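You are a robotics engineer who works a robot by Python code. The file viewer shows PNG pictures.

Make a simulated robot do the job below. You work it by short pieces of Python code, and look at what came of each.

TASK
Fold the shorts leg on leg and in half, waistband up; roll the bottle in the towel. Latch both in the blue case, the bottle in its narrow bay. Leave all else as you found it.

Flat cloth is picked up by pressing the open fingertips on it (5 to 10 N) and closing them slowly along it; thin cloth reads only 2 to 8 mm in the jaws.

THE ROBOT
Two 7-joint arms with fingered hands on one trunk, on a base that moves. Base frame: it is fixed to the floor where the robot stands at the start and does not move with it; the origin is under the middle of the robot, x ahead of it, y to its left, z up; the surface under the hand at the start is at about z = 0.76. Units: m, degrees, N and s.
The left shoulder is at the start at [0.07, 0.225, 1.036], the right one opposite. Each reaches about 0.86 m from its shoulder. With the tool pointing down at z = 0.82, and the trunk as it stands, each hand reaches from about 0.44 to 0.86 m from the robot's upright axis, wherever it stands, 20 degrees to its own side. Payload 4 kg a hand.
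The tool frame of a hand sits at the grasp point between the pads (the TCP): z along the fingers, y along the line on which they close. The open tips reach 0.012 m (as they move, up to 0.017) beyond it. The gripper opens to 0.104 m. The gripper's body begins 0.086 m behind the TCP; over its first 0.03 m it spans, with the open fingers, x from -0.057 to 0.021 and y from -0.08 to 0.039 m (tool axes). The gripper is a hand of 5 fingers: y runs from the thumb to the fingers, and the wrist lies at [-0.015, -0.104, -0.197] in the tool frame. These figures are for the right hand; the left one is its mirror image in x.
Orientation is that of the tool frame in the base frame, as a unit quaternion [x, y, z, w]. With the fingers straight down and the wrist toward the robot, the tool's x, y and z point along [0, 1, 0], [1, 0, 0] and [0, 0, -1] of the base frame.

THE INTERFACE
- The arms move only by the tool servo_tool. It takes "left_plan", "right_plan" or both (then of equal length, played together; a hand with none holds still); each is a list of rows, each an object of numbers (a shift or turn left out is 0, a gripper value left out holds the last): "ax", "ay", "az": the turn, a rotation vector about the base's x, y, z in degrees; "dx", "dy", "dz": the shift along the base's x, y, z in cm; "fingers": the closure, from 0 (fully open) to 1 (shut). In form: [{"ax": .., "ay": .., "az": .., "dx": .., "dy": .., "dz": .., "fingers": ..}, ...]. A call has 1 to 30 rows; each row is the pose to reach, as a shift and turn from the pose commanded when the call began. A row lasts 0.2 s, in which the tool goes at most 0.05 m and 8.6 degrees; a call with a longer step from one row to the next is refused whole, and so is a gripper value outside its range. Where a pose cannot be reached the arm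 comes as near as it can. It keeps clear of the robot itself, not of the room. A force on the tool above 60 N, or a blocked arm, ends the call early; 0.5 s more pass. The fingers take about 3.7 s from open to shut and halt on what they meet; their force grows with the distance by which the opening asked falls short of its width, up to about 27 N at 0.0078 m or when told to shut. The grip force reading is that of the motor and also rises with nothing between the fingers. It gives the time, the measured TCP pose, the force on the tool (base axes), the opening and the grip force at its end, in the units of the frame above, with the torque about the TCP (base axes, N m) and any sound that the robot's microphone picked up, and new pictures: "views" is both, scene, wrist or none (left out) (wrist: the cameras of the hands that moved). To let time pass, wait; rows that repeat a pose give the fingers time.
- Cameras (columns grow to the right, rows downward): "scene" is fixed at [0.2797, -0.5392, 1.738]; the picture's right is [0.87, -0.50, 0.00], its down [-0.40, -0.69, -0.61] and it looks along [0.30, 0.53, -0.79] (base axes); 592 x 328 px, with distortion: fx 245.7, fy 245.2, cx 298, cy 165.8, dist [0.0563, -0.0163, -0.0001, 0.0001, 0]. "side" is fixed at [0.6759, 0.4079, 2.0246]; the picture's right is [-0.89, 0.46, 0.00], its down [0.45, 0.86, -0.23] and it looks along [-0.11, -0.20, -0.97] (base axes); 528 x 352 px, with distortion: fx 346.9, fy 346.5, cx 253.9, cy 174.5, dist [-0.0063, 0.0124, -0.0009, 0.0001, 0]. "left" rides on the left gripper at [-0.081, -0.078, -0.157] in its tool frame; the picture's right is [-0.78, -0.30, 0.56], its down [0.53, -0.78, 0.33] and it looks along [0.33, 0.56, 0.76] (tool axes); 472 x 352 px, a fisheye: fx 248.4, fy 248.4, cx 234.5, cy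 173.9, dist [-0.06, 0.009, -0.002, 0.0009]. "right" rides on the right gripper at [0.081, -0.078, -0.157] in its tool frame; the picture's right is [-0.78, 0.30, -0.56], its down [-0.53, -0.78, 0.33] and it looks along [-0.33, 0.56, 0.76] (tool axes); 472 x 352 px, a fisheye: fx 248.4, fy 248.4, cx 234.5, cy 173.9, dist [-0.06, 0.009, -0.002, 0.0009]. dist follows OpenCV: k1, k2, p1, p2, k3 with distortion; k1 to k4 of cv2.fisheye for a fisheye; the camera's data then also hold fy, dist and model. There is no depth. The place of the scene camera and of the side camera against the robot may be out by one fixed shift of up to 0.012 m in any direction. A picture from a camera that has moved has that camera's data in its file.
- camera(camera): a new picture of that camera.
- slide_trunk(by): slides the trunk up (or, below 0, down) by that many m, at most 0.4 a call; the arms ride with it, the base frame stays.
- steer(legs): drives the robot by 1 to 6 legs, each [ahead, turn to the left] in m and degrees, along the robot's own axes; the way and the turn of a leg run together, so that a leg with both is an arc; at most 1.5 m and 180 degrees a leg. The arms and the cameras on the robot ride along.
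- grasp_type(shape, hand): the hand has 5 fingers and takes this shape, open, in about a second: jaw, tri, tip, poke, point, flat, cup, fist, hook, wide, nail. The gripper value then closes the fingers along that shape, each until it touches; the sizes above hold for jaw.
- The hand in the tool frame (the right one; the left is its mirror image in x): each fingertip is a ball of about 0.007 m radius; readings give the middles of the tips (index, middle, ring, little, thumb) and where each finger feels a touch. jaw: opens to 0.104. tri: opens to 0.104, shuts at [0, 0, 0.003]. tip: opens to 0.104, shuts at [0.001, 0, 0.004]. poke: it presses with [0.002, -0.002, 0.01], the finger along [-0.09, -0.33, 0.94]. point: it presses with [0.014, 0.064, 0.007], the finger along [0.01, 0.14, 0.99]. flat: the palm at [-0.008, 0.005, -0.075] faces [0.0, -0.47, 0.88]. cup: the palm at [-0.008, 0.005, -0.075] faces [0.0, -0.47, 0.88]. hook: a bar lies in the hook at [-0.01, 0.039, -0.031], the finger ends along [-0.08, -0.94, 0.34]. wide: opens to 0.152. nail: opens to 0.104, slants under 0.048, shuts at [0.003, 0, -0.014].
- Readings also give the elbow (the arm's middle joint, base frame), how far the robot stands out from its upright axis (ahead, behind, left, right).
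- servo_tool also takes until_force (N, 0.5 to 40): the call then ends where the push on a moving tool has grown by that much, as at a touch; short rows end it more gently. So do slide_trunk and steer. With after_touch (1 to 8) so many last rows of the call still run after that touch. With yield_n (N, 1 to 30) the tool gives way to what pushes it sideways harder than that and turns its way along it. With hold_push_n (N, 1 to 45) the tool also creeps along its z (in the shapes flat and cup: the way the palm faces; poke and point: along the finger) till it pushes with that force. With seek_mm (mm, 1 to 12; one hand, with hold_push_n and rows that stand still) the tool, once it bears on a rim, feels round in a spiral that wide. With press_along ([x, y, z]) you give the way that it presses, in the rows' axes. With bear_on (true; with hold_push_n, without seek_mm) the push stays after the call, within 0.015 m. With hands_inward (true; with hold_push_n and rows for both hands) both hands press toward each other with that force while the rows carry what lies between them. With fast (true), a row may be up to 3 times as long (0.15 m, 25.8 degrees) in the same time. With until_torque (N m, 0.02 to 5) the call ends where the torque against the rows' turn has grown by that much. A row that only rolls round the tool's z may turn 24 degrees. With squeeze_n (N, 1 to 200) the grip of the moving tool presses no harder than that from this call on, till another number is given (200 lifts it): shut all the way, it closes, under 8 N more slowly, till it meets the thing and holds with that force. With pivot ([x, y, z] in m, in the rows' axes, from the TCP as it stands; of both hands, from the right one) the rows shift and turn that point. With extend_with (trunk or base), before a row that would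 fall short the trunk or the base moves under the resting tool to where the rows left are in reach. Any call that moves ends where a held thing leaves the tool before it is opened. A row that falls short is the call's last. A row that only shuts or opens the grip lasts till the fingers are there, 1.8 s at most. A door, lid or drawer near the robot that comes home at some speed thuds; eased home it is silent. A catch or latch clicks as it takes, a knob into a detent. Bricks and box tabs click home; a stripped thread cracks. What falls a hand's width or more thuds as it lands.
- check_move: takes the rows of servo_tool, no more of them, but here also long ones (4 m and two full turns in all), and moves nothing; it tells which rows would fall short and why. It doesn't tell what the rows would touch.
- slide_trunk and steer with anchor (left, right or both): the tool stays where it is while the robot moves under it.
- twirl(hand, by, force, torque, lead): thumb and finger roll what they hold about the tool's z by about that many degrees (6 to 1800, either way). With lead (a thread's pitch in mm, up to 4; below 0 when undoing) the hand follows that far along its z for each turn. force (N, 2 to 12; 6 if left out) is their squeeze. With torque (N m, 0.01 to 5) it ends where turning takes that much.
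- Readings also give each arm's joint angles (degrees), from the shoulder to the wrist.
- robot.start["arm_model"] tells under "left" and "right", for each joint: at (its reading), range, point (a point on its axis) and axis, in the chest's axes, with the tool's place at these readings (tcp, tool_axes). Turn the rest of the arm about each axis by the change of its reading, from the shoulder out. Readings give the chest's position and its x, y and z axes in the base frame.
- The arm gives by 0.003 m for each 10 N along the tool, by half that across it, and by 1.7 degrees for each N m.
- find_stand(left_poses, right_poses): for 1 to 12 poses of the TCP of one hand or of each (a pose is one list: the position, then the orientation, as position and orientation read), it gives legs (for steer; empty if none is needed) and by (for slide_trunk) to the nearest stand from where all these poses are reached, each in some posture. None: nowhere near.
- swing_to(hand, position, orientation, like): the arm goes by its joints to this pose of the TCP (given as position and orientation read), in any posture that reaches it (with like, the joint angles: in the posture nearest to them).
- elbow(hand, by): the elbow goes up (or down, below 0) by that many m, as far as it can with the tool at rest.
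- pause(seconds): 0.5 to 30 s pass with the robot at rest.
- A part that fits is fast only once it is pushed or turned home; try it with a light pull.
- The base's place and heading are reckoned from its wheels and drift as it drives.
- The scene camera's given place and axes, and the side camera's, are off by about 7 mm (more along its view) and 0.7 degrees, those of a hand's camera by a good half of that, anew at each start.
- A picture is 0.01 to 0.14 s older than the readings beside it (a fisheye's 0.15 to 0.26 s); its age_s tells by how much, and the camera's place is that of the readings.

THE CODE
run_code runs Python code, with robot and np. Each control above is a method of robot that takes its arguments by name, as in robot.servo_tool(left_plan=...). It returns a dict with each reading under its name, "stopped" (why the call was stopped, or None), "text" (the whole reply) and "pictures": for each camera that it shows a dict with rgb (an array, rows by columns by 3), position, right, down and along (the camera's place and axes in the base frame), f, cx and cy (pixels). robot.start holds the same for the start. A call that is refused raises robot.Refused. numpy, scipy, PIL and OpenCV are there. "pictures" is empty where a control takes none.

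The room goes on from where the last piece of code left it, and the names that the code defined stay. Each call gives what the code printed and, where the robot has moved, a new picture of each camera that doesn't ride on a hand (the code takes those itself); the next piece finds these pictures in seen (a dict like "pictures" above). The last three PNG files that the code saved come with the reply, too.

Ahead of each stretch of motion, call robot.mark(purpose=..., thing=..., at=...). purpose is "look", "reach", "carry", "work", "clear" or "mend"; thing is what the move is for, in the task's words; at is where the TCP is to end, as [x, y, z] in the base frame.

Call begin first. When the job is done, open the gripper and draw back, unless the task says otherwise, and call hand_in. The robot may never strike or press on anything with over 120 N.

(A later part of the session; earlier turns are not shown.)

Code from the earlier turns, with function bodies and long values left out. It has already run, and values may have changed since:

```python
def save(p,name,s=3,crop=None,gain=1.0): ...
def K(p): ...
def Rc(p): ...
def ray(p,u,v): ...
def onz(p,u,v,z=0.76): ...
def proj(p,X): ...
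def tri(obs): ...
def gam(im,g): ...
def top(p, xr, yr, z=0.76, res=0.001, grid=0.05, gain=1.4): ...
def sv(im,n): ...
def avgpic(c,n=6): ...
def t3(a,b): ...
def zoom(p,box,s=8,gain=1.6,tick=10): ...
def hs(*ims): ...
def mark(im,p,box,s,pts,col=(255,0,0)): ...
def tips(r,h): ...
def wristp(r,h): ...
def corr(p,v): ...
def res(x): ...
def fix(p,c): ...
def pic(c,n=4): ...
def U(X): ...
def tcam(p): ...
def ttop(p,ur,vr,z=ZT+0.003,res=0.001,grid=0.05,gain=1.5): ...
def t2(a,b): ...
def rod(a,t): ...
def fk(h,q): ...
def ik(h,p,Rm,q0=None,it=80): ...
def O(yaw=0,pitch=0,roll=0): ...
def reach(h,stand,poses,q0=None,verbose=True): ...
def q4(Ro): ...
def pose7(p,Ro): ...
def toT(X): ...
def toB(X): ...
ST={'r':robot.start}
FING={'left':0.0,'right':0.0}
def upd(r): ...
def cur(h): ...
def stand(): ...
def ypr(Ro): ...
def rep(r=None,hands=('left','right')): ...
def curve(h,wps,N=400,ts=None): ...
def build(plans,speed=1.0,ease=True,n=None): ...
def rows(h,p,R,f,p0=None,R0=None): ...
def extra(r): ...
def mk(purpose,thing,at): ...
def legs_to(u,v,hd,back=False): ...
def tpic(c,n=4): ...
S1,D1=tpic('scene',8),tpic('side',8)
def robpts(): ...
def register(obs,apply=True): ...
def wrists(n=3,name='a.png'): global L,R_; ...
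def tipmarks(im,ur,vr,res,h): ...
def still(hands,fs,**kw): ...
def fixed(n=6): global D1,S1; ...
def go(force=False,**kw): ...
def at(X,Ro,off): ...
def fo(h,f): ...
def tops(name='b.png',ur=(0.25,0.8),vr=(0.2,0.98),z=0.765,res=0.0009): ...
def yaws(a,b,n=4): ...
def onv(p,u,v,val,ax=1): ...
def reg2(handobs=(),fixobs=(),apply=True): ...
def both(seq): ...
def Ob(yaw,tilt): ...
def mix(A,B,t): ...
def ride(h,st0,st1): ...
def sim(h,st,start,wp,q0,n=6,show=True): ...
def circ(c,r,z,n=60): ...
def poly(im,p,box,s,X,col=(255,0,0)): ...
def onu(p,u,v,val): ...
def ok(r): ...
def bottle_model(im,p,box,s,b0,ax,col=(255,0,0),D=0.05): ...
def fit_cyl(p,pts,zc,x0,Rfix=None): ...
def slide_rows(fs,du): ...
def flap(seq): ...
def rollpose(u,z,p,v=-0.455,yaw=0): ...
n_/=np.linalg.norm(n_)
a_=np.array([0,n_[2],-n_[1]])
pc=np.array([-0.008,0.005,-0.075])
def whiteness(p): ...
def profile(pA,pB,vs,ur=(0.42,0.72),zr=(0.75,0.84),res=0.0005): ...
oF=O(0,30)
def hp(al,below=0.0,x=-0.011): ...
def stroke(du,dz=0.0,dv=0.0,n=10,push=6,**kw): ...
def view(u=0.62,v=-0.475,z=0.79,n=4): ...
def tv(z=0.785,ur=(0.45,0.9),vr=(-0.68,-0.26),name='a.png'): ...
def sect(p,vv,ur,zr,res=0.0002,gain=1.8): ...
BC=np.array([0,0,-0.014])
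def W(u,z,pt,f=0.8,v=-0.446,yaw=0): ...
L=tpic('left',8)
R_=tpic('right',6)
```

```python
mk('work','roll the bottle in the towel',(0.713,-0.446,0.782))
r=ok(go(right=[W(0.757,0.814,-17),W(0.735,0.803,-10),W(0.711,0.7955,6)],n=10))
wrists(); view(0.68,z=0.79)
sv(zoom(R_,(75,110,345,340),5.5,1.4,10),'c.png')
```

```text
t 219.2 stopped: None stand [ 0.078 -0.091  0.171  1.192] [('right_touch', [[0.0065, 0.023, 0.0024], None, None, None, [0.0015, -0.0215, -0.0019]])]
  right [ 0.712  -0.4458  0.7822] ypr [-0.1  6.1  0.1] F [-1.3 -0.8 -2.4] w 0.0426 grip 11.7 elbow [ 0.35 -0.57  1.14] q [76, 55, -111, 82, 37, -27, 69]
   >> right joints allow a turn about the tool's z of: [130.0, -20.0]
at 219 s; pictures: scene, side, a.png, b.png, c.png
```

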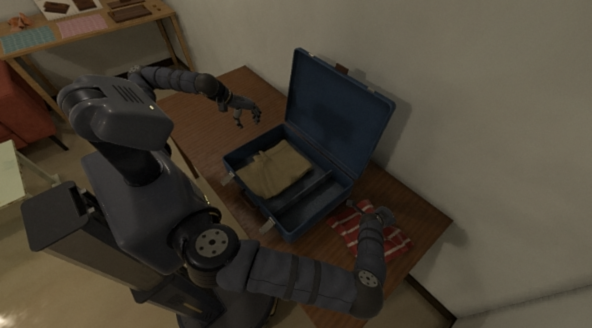

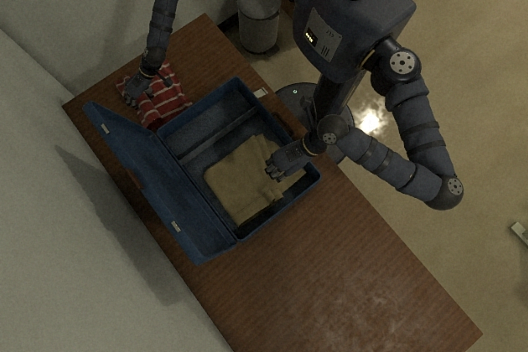

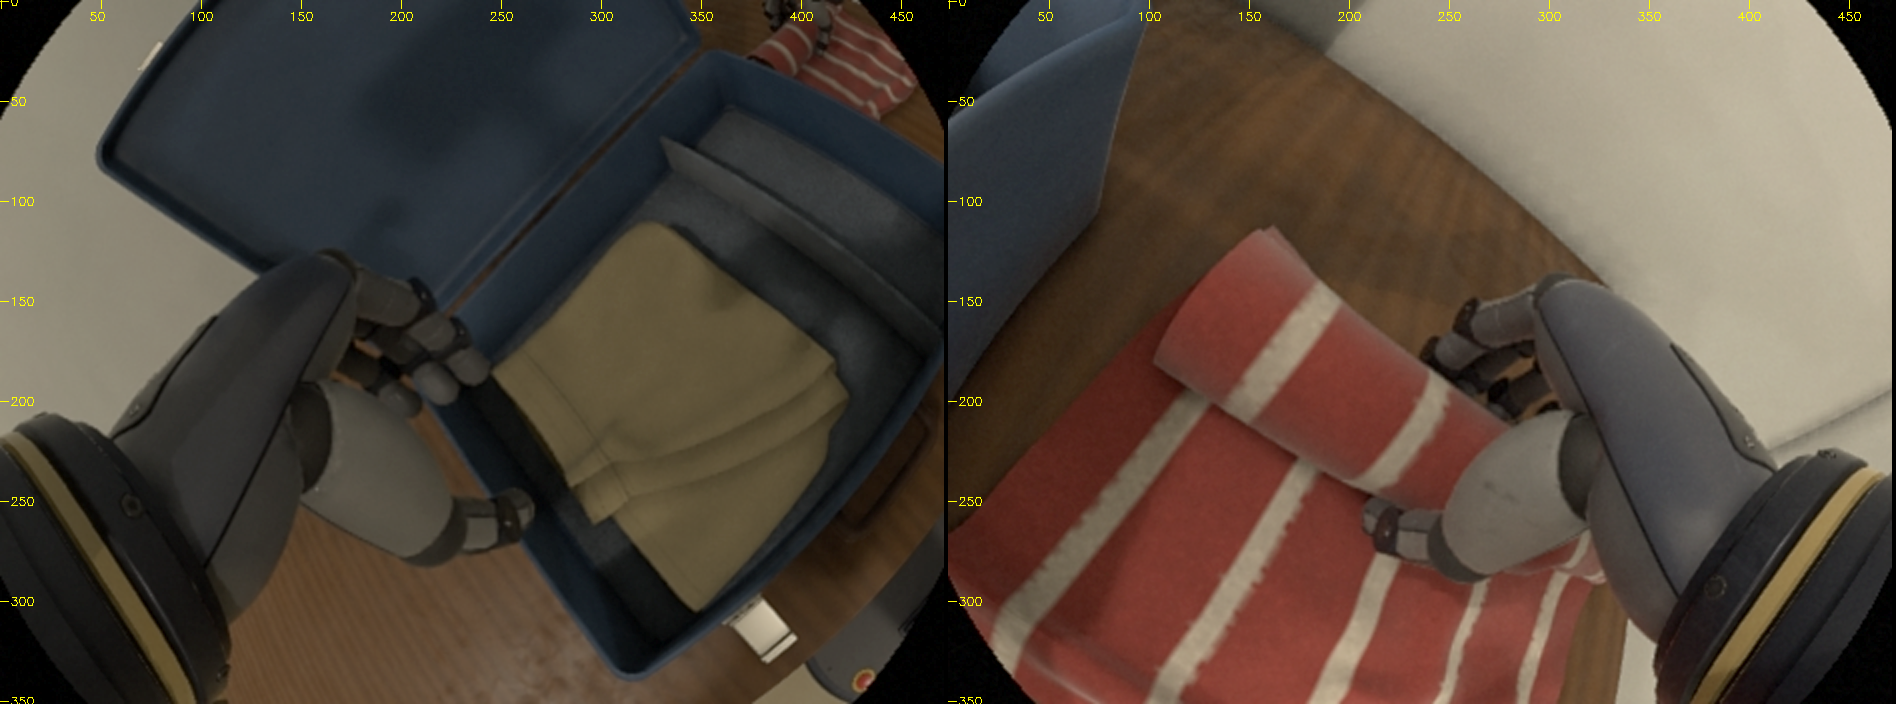

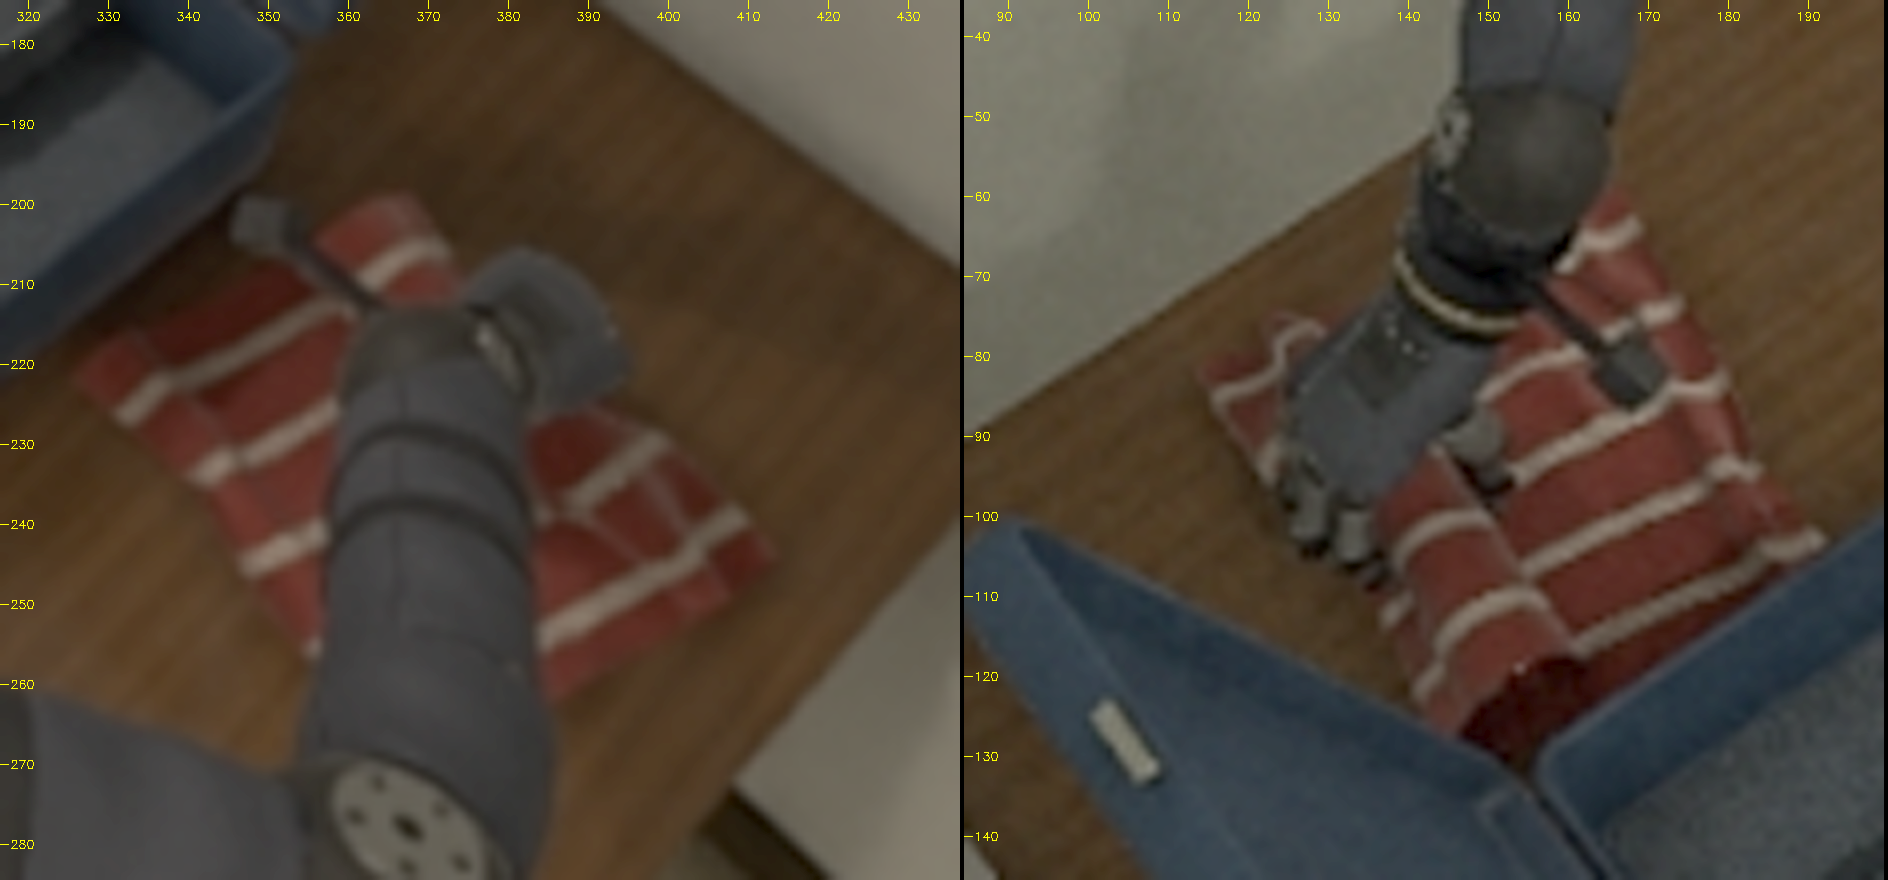

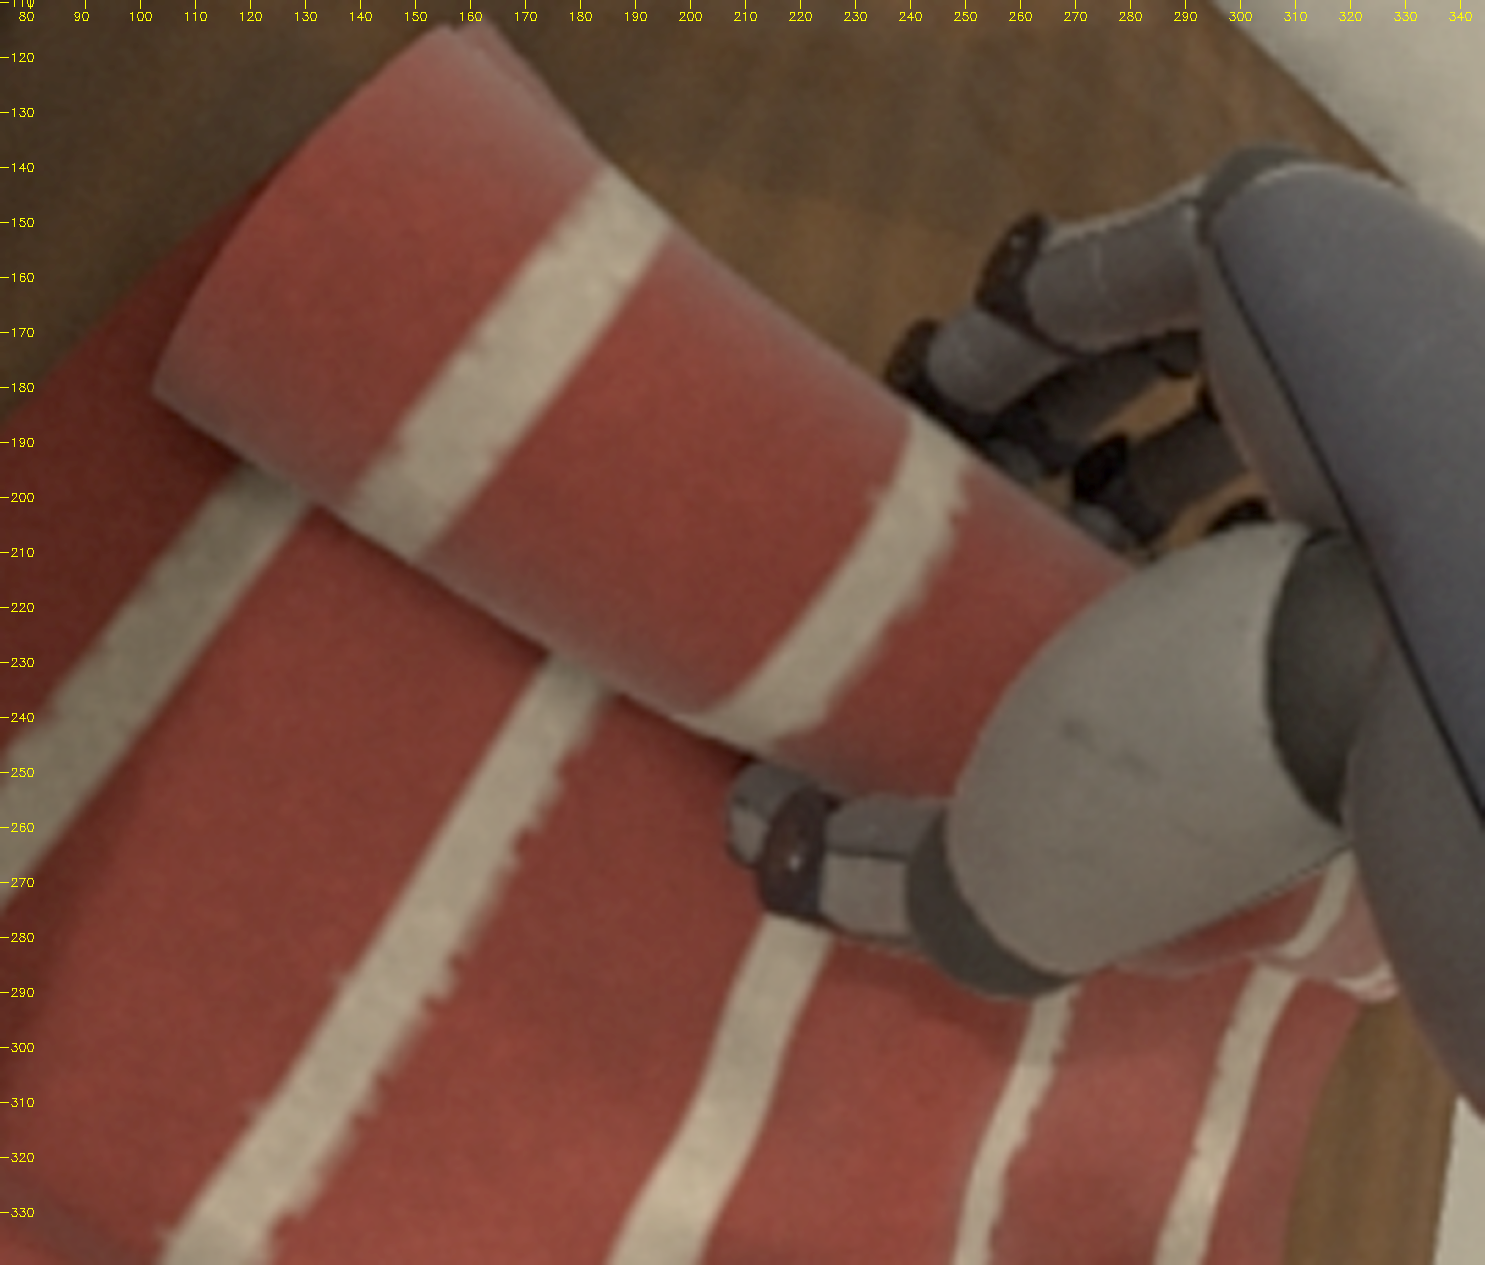

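```python
tv(z=0.77,ur=(0.48,0.85),name='d.png'); D_prev=D1; S_prev=S1
mk('work','roll the bottle in the towel',(0.738,-0.446,0.782))
r=ok(go(right=[W(0.736,0.7955,9)],n=5))
wrists(); view(0.68,z=0.79)
sv(hs(top(D_prev,(0.48,0.85),(-0.65,-0.28),0.77,0.0005),top(D1,(0.48,0.85),(-0.65,-0.28),0.77,0.0005)),'c.png')
```

```text
t 220.5 stopped: None stand [ 0.078 -0.091  0.171  1.191] [('right_touch', [[0.0065, 0.0225, 0.002], None, None, None, [0.0019, -0.0223, -0.0006]])]
  right [ 0.7386 -0.4463  0.7812] ypr [-0.1  8.9 -0.1] F [-1.6 -0.9 -2.5] w 0.0426 grip 12.2 elbow [ 0.36 -0.56  1.13] q [76, 52, -111, 76, 33, -24, 72]
   >> right joints allow a turn about the tool's z of: [120.0, -80.0]
at 221 s; pictures: scene, side, a.png, b.png, c.png
```

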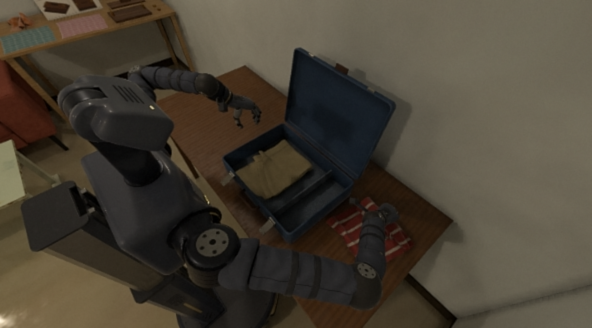

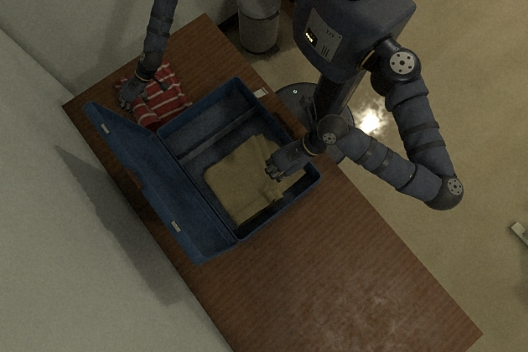

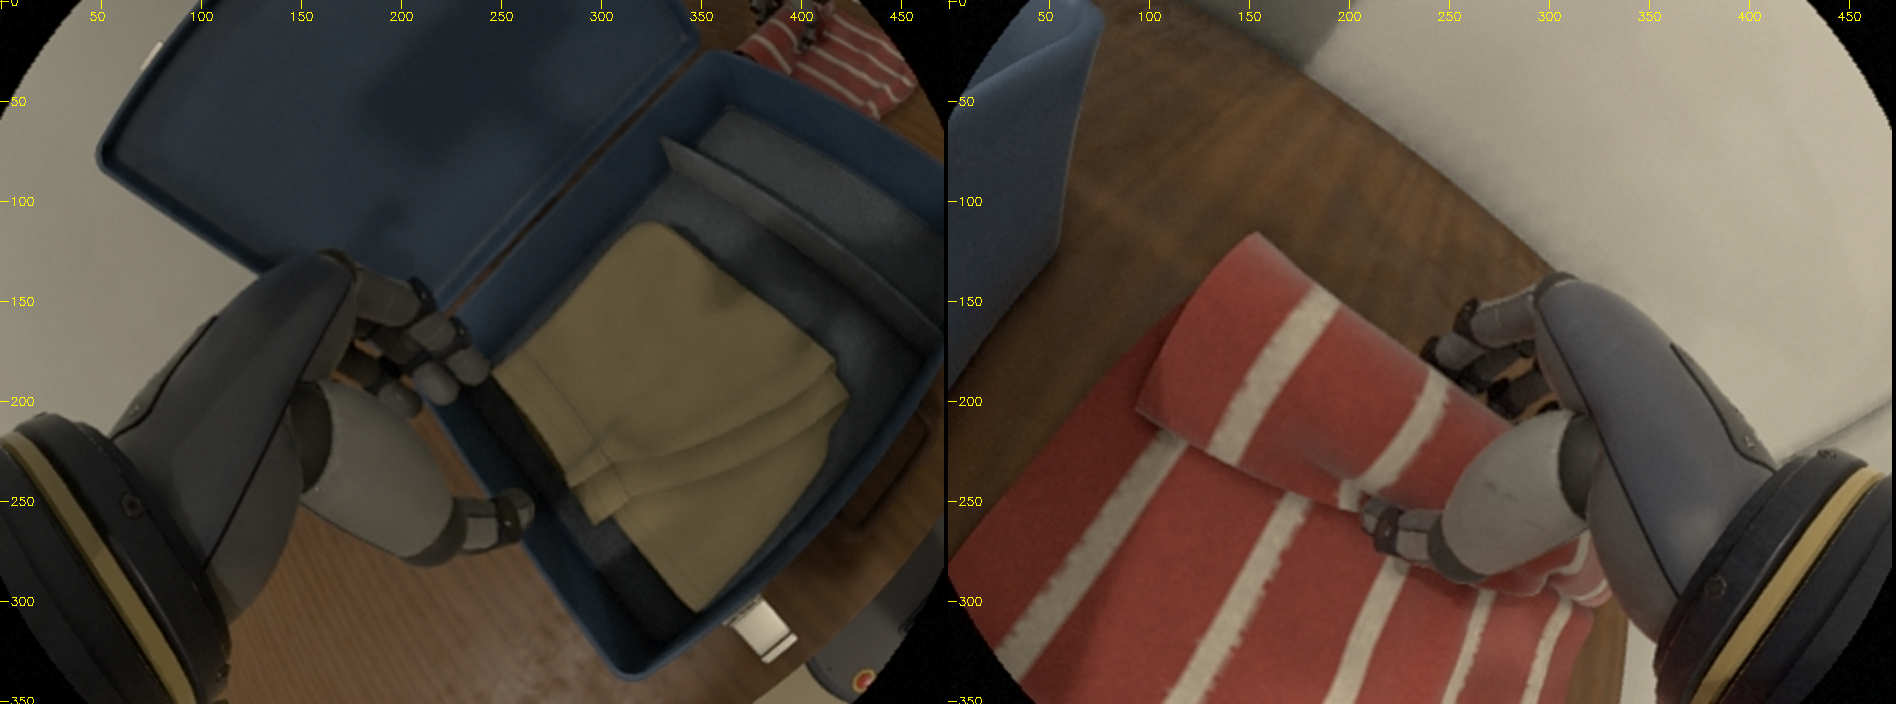

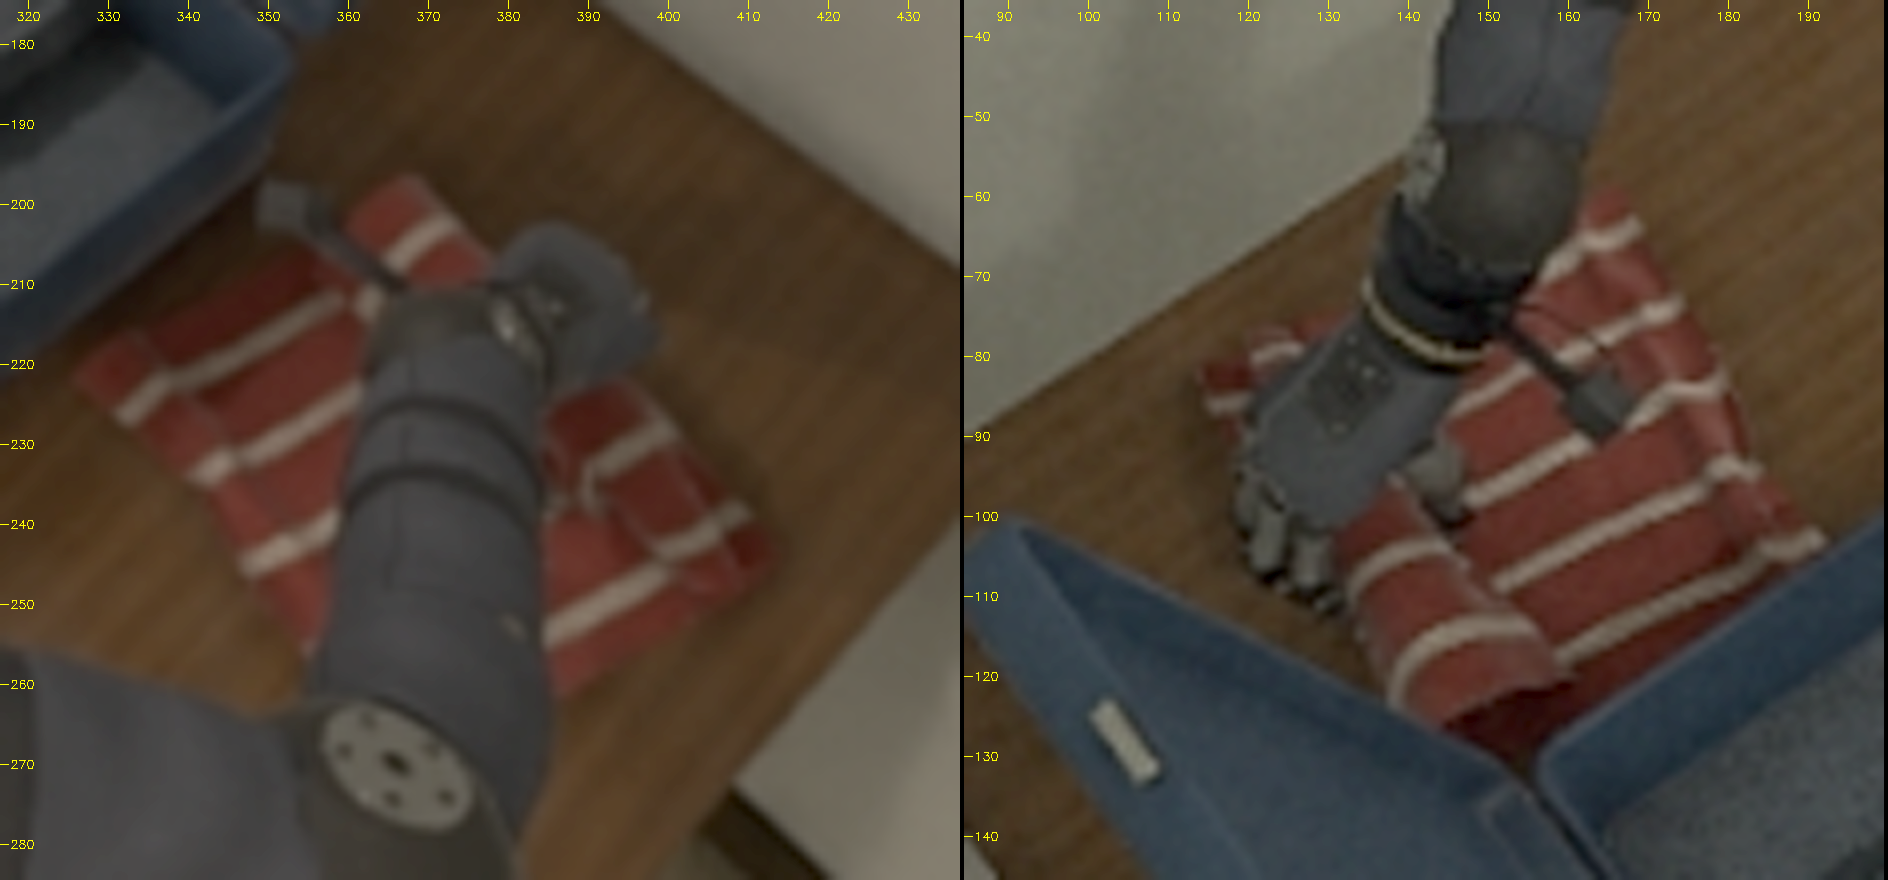

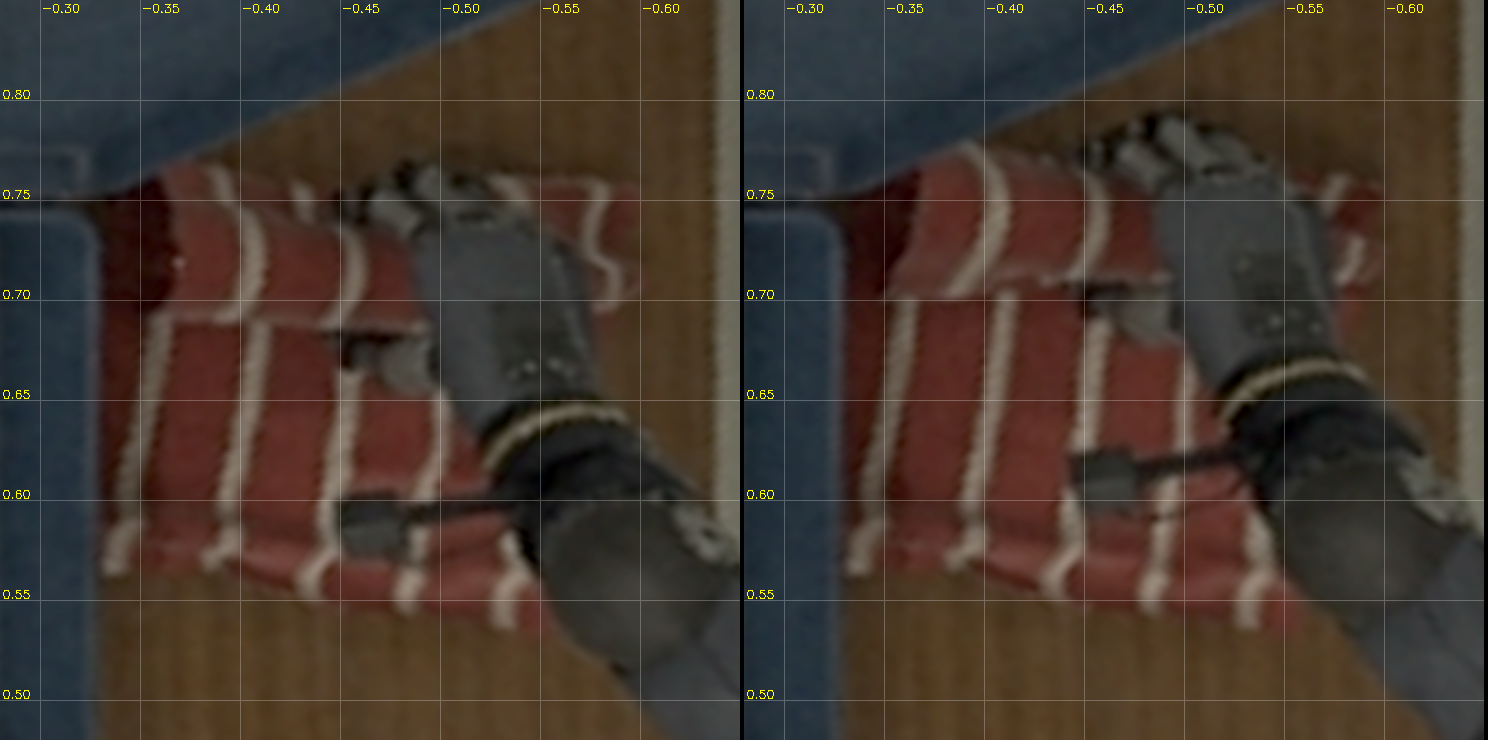

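```python
mk('work','roll the bottle in the towel',(0.79,-0.447,0.765))
r=ok(go(right=[W(0.735,0.794,7,0.58),W(0.735,0.794,6,0.45),W(0.735,0.794,6,0.33)],n=3,squeeze_n=200))
r=ok(go(right=[((0.737,-0.446,0.825),O(0,7),0.25),((0.765,-0.446,0.86),O(0,18),0.1)]))
r=upd(robot.grasp_type(shape='flat',hand='right')); rep(r,['right']); extra(r); FING['right']=0.0
wrists(); view(0.68,z=0.79); tv(z=0.775,ur=(0.45,0.87),name='c.png')
```

```text
t 221.6 stopped: None stand [ 0.078 -0.091  0.171  1.191] []
  right [ 0.7362 -0.4456  0.7805] ypr [ 0.1  6.2 -0. ] F [-1.2 -1.   0.4] w 0.0712 grip 0.1 elbow [ 0.37 -0.56  1.14] q [79, 51, -115, 76, 41, -24, 67]
   >> right joints allow a turn about the tool's z of: [120.0, -20.0]
t 223.2 stopped: None stand [ 0.078 -0.091  0.171  1.191] []
  right [ 0.7646 -0.4459  0.8606] ypr [ 0.1 17.7  0. ] F [-1.3 -1.5  1.2] w 0.0926 grip 0.1 elbow [ 0.35 -0.58  1.15] q [80, 56, -107, 83, 26, -26, 76]
   >> right joints allow a turn about the tool's z of: [140.0, -100.0]
t 224.1 stopped: None stand [ 0.078 -0.091  0.171  1.191] []
  right [ 0.7647 -0.4457  0.86  ] ypr [ 0.1 17.7  0. ] F [-1.3 -1.5  1.3] w 0.096 grip 0.1 elbow [ 0.35 -0.58  1.15] q [80, 56, -107, 83, 26, -26, 76]
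at 224 s; pictures: scene, side, a.png, b.png, c.png
```

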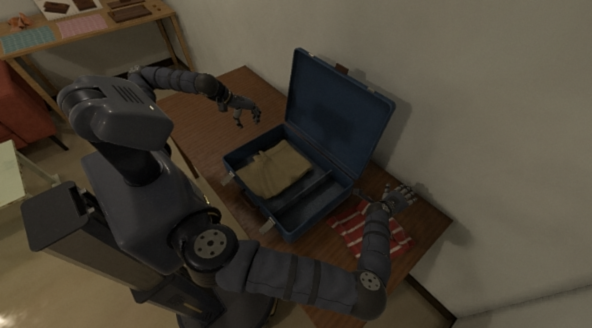

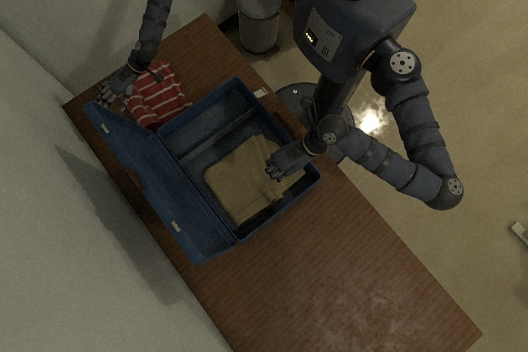

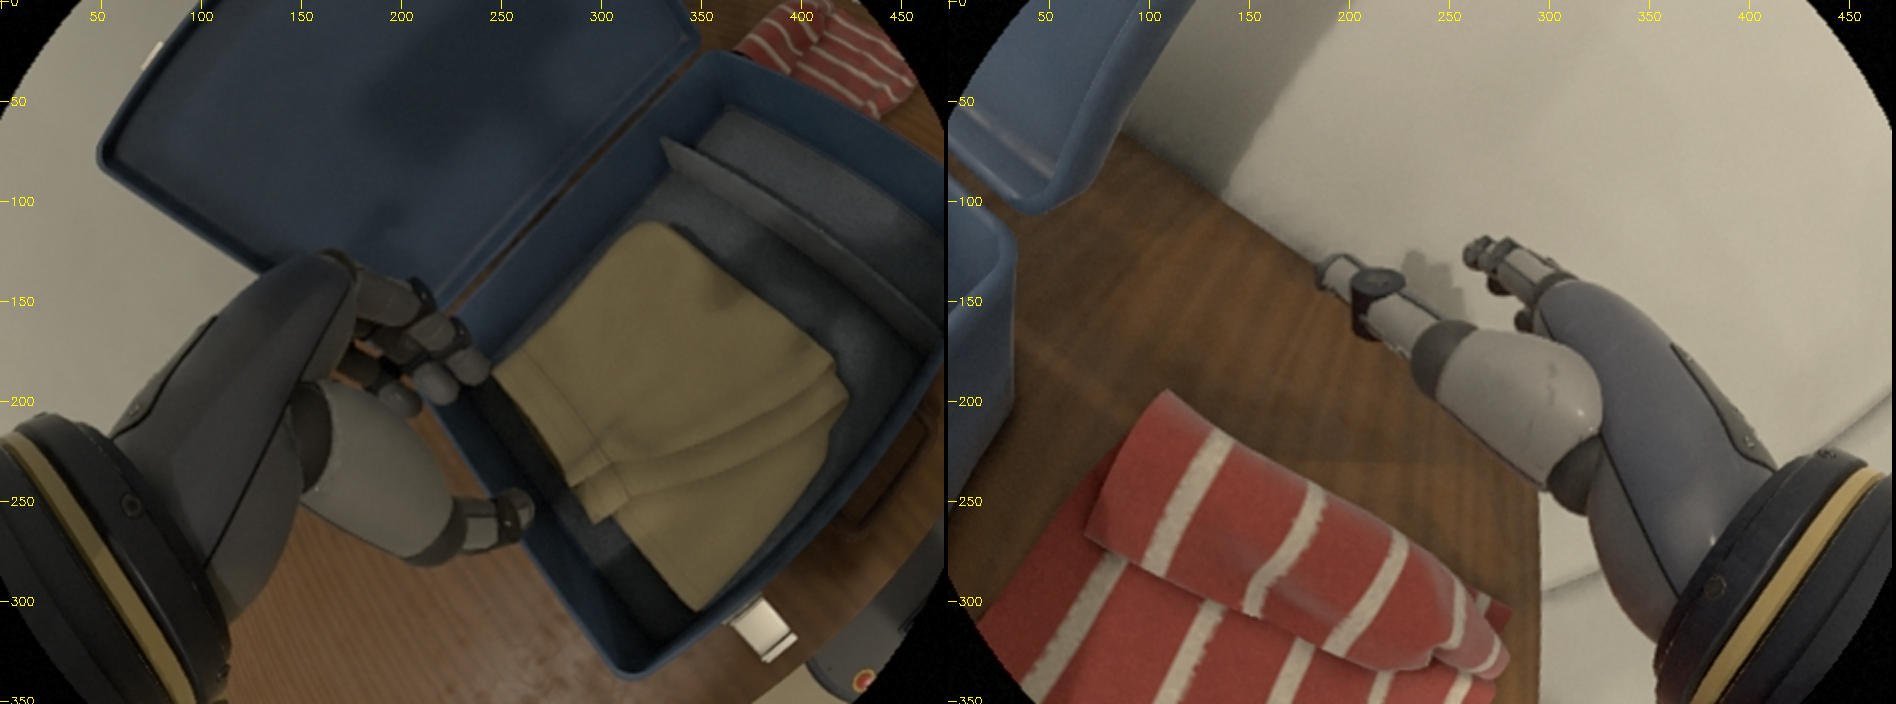

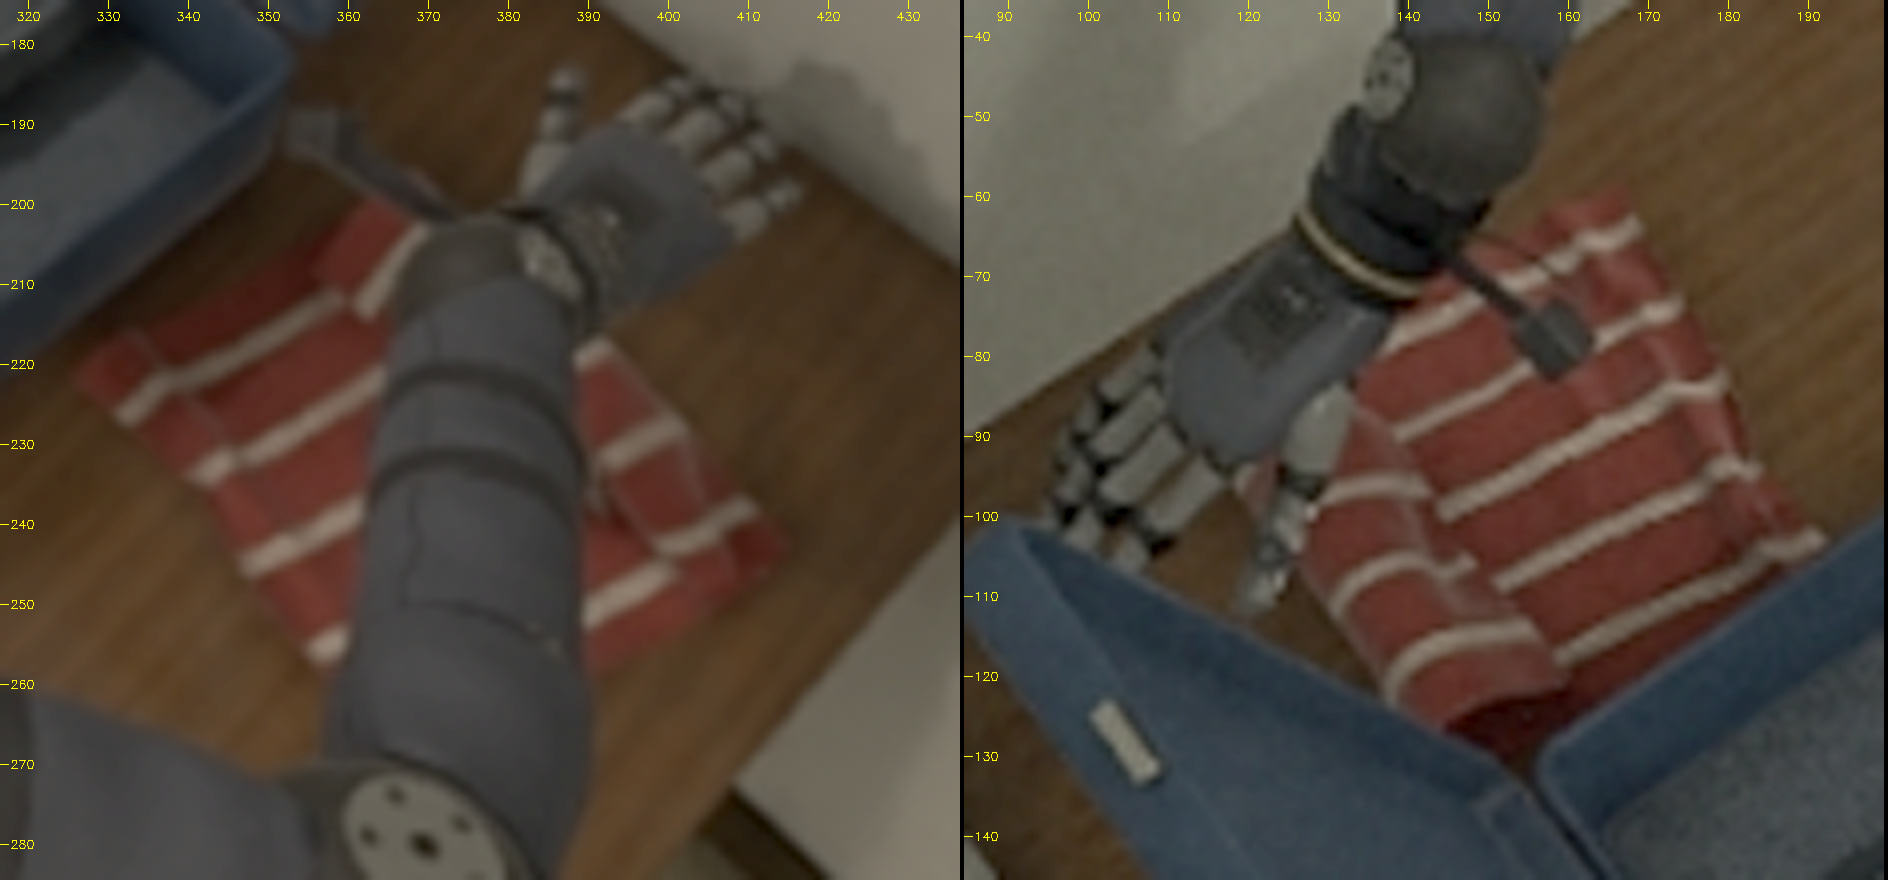

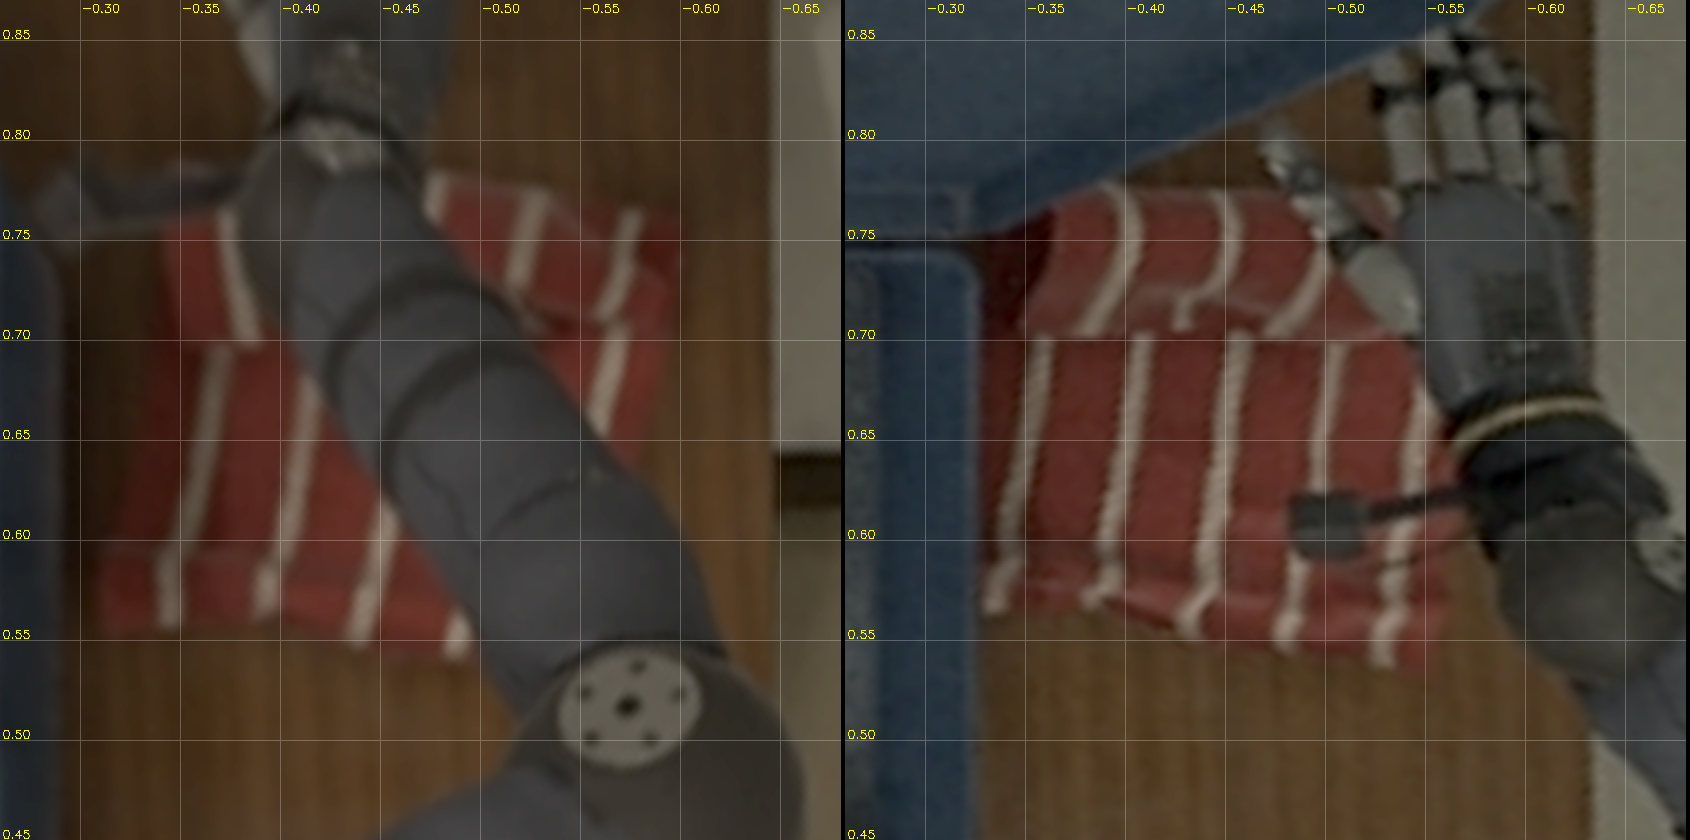

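```python
print(ST['r']['text'][:1500])
print([k for k in ST['r']])
T=np.array(ST['r']['right_fingertips']) if 'right_fingertips' in ST['r'] else None
p,Ro=cur('right')
tt=np.array([Ro.inv().apply(toT(x)-p) for x in tips(ST['r'],'right')]); print(tt.round(4)); print('along',(tt-pc)@a_,'below',(tt-pc)@n_)
```

```text
clock: 224.1
left_position: [0.4673, 0.1975, 1.0553]
left_orientation: [0.738, 0.675, -0.001, 0.001]
left_wrist_force: [0.6, -0.4, -0.3]
left_wrist_torque: [0.13, 0.07, -0.12]
left_width: 0.0461
left_gripper_force: 0.0
left_shape: jaw
left_fingertips: [[-0.0059, 0.0294, 0.0038], [0.0113, 0.0301, 0.0044], [0.0289, 0.0318, 0.0003], [0.0426, 0.0334, -0.0112], [-0.0003, -0.0317, 0.0032]]
left_joint angles: [86.9, 69.4, -72.1, 137.2, 70.9, -78.4, 53.7]
left_elbow: [0.189, 0.471, 1.19]
right_position: [0.8134, -0.3179, 0.86]
right_orientation: [0.636, 0.756, 0.118, 0.099]
right_wrist_force: [-1.0, -1.7, 1.3]
right_wrist_torque: [0.17, 0.13, 0.13]
right_width: 0.096
right_gripper_force: 0.1
right_shape: flat
right_fingertips: [[0.0106, 0.0936, -0.0205], [-0.0095, 0.1018, -0.0156], [-0.0317, 0.0956, -0.0219], [-0.0535, 0.0722, -0.0315], [0.0468, 0.0512, -0.0428]]
right_joint angles: [80.1, 56.1, -106.9, 83.0, 25.7, -26.5, 76.3]
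right_elbow: [0.427, -0.517, 1.151]
trunk travel left (down, up): [-0.686, 0.254]
robot x, y, heading: [0.0763, -0.0839, 9.9]
stands out: [0.78, 0.27, 0.59, 0.56]
chest position: [0.0805, -0.0833, 1.1912]
chest axes: [[0.9847, 0.1745, -0.0002], [-0.1745, 0.9847, 0.0], [0.0002, 0.0, 1.0]]
['stopped', 'text', 'clock', 'left_position', 'left_orientation', 'left_wrist_force', 'left_wrist_torque', 'left_width', 'left_gripper_force', 'left_shape', 'left_fingertips', 'left_joint angles', 'left_elbow', 'right_position', 'right_orientation', 'right_wrist_force', 'right_wrist_torque', 'right_width', 'right_gripper_force', 'right_shape', 'right_fingertips', 'right_joint angles', 'right_elbow', 'trunk travel left (down, up)', 'robot x, y, heading', 'stands out', 'chest position', 'chest axes', 'pictures']
[[ 0.0106  0.0936 -0.0205]
 [-0.0095  0.1018 -0.0156]
 [-0.0317  0.0956 -0.0219]
 [-0.0535  0.0722 -0.0315]
 [ 0.0468  0.0512 -0.0428]]
along [0.10382728 0.11336873 0.10493188 0.07976868 0.05592157] below [0.0063329  0.00679198 0.00415578 0.00671179 0.00663762]
at 224 s; pictures: none, as the robot has not moved
```

```python
mk('work','roll the bottle in the towel',(0.68,-0.447,0.75))
r=ok(go(right=[((0.793,-0.447,0.785),O(0,28),0.0),((0.797,-0.447,0.751),oF,0.0)],speed=0.8))
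r=stroke(-0.115,n=12,push=6)
wrists(); view(0.66,z=0.79); tv(z=0.78,ur=(0.45,0.87),name='c.png')
```

```text
t 225.6 stopped: None stand [ 0.078 -0.091  0.171  1.191] []
  right [ 0.7973 -0.4474  0.7516] ypr [ 0.1 30.  -0. ] F [-1.  -1.6  2.6] w 0.0 grip 0.0 elbow [ 0.34 -0.52  1.02] q [45, 42, -71, 59, -32, -16, 107]
   >> right joints allow a turn about the tool's z of: [130.0, -70.0]
t 228.5 stopped: None stand [ 0.078 -0.091  0.171  1.191] []
  right [ 0.682  -0.4475  0.7477] ypr [ 0.  30.6  0.3] F [-0.7 -2.7  5.8] w 0.0 grip 0.0 elbow [ 0.25 -0.58  1.02] q [28, 57, -64, 86, -38, -28, 110]
   >> right joints allow a turn about the tool's z of: [260.0, -300.0]
at 229 s; pictures: scene, side, a.png, b.png, c.png
```

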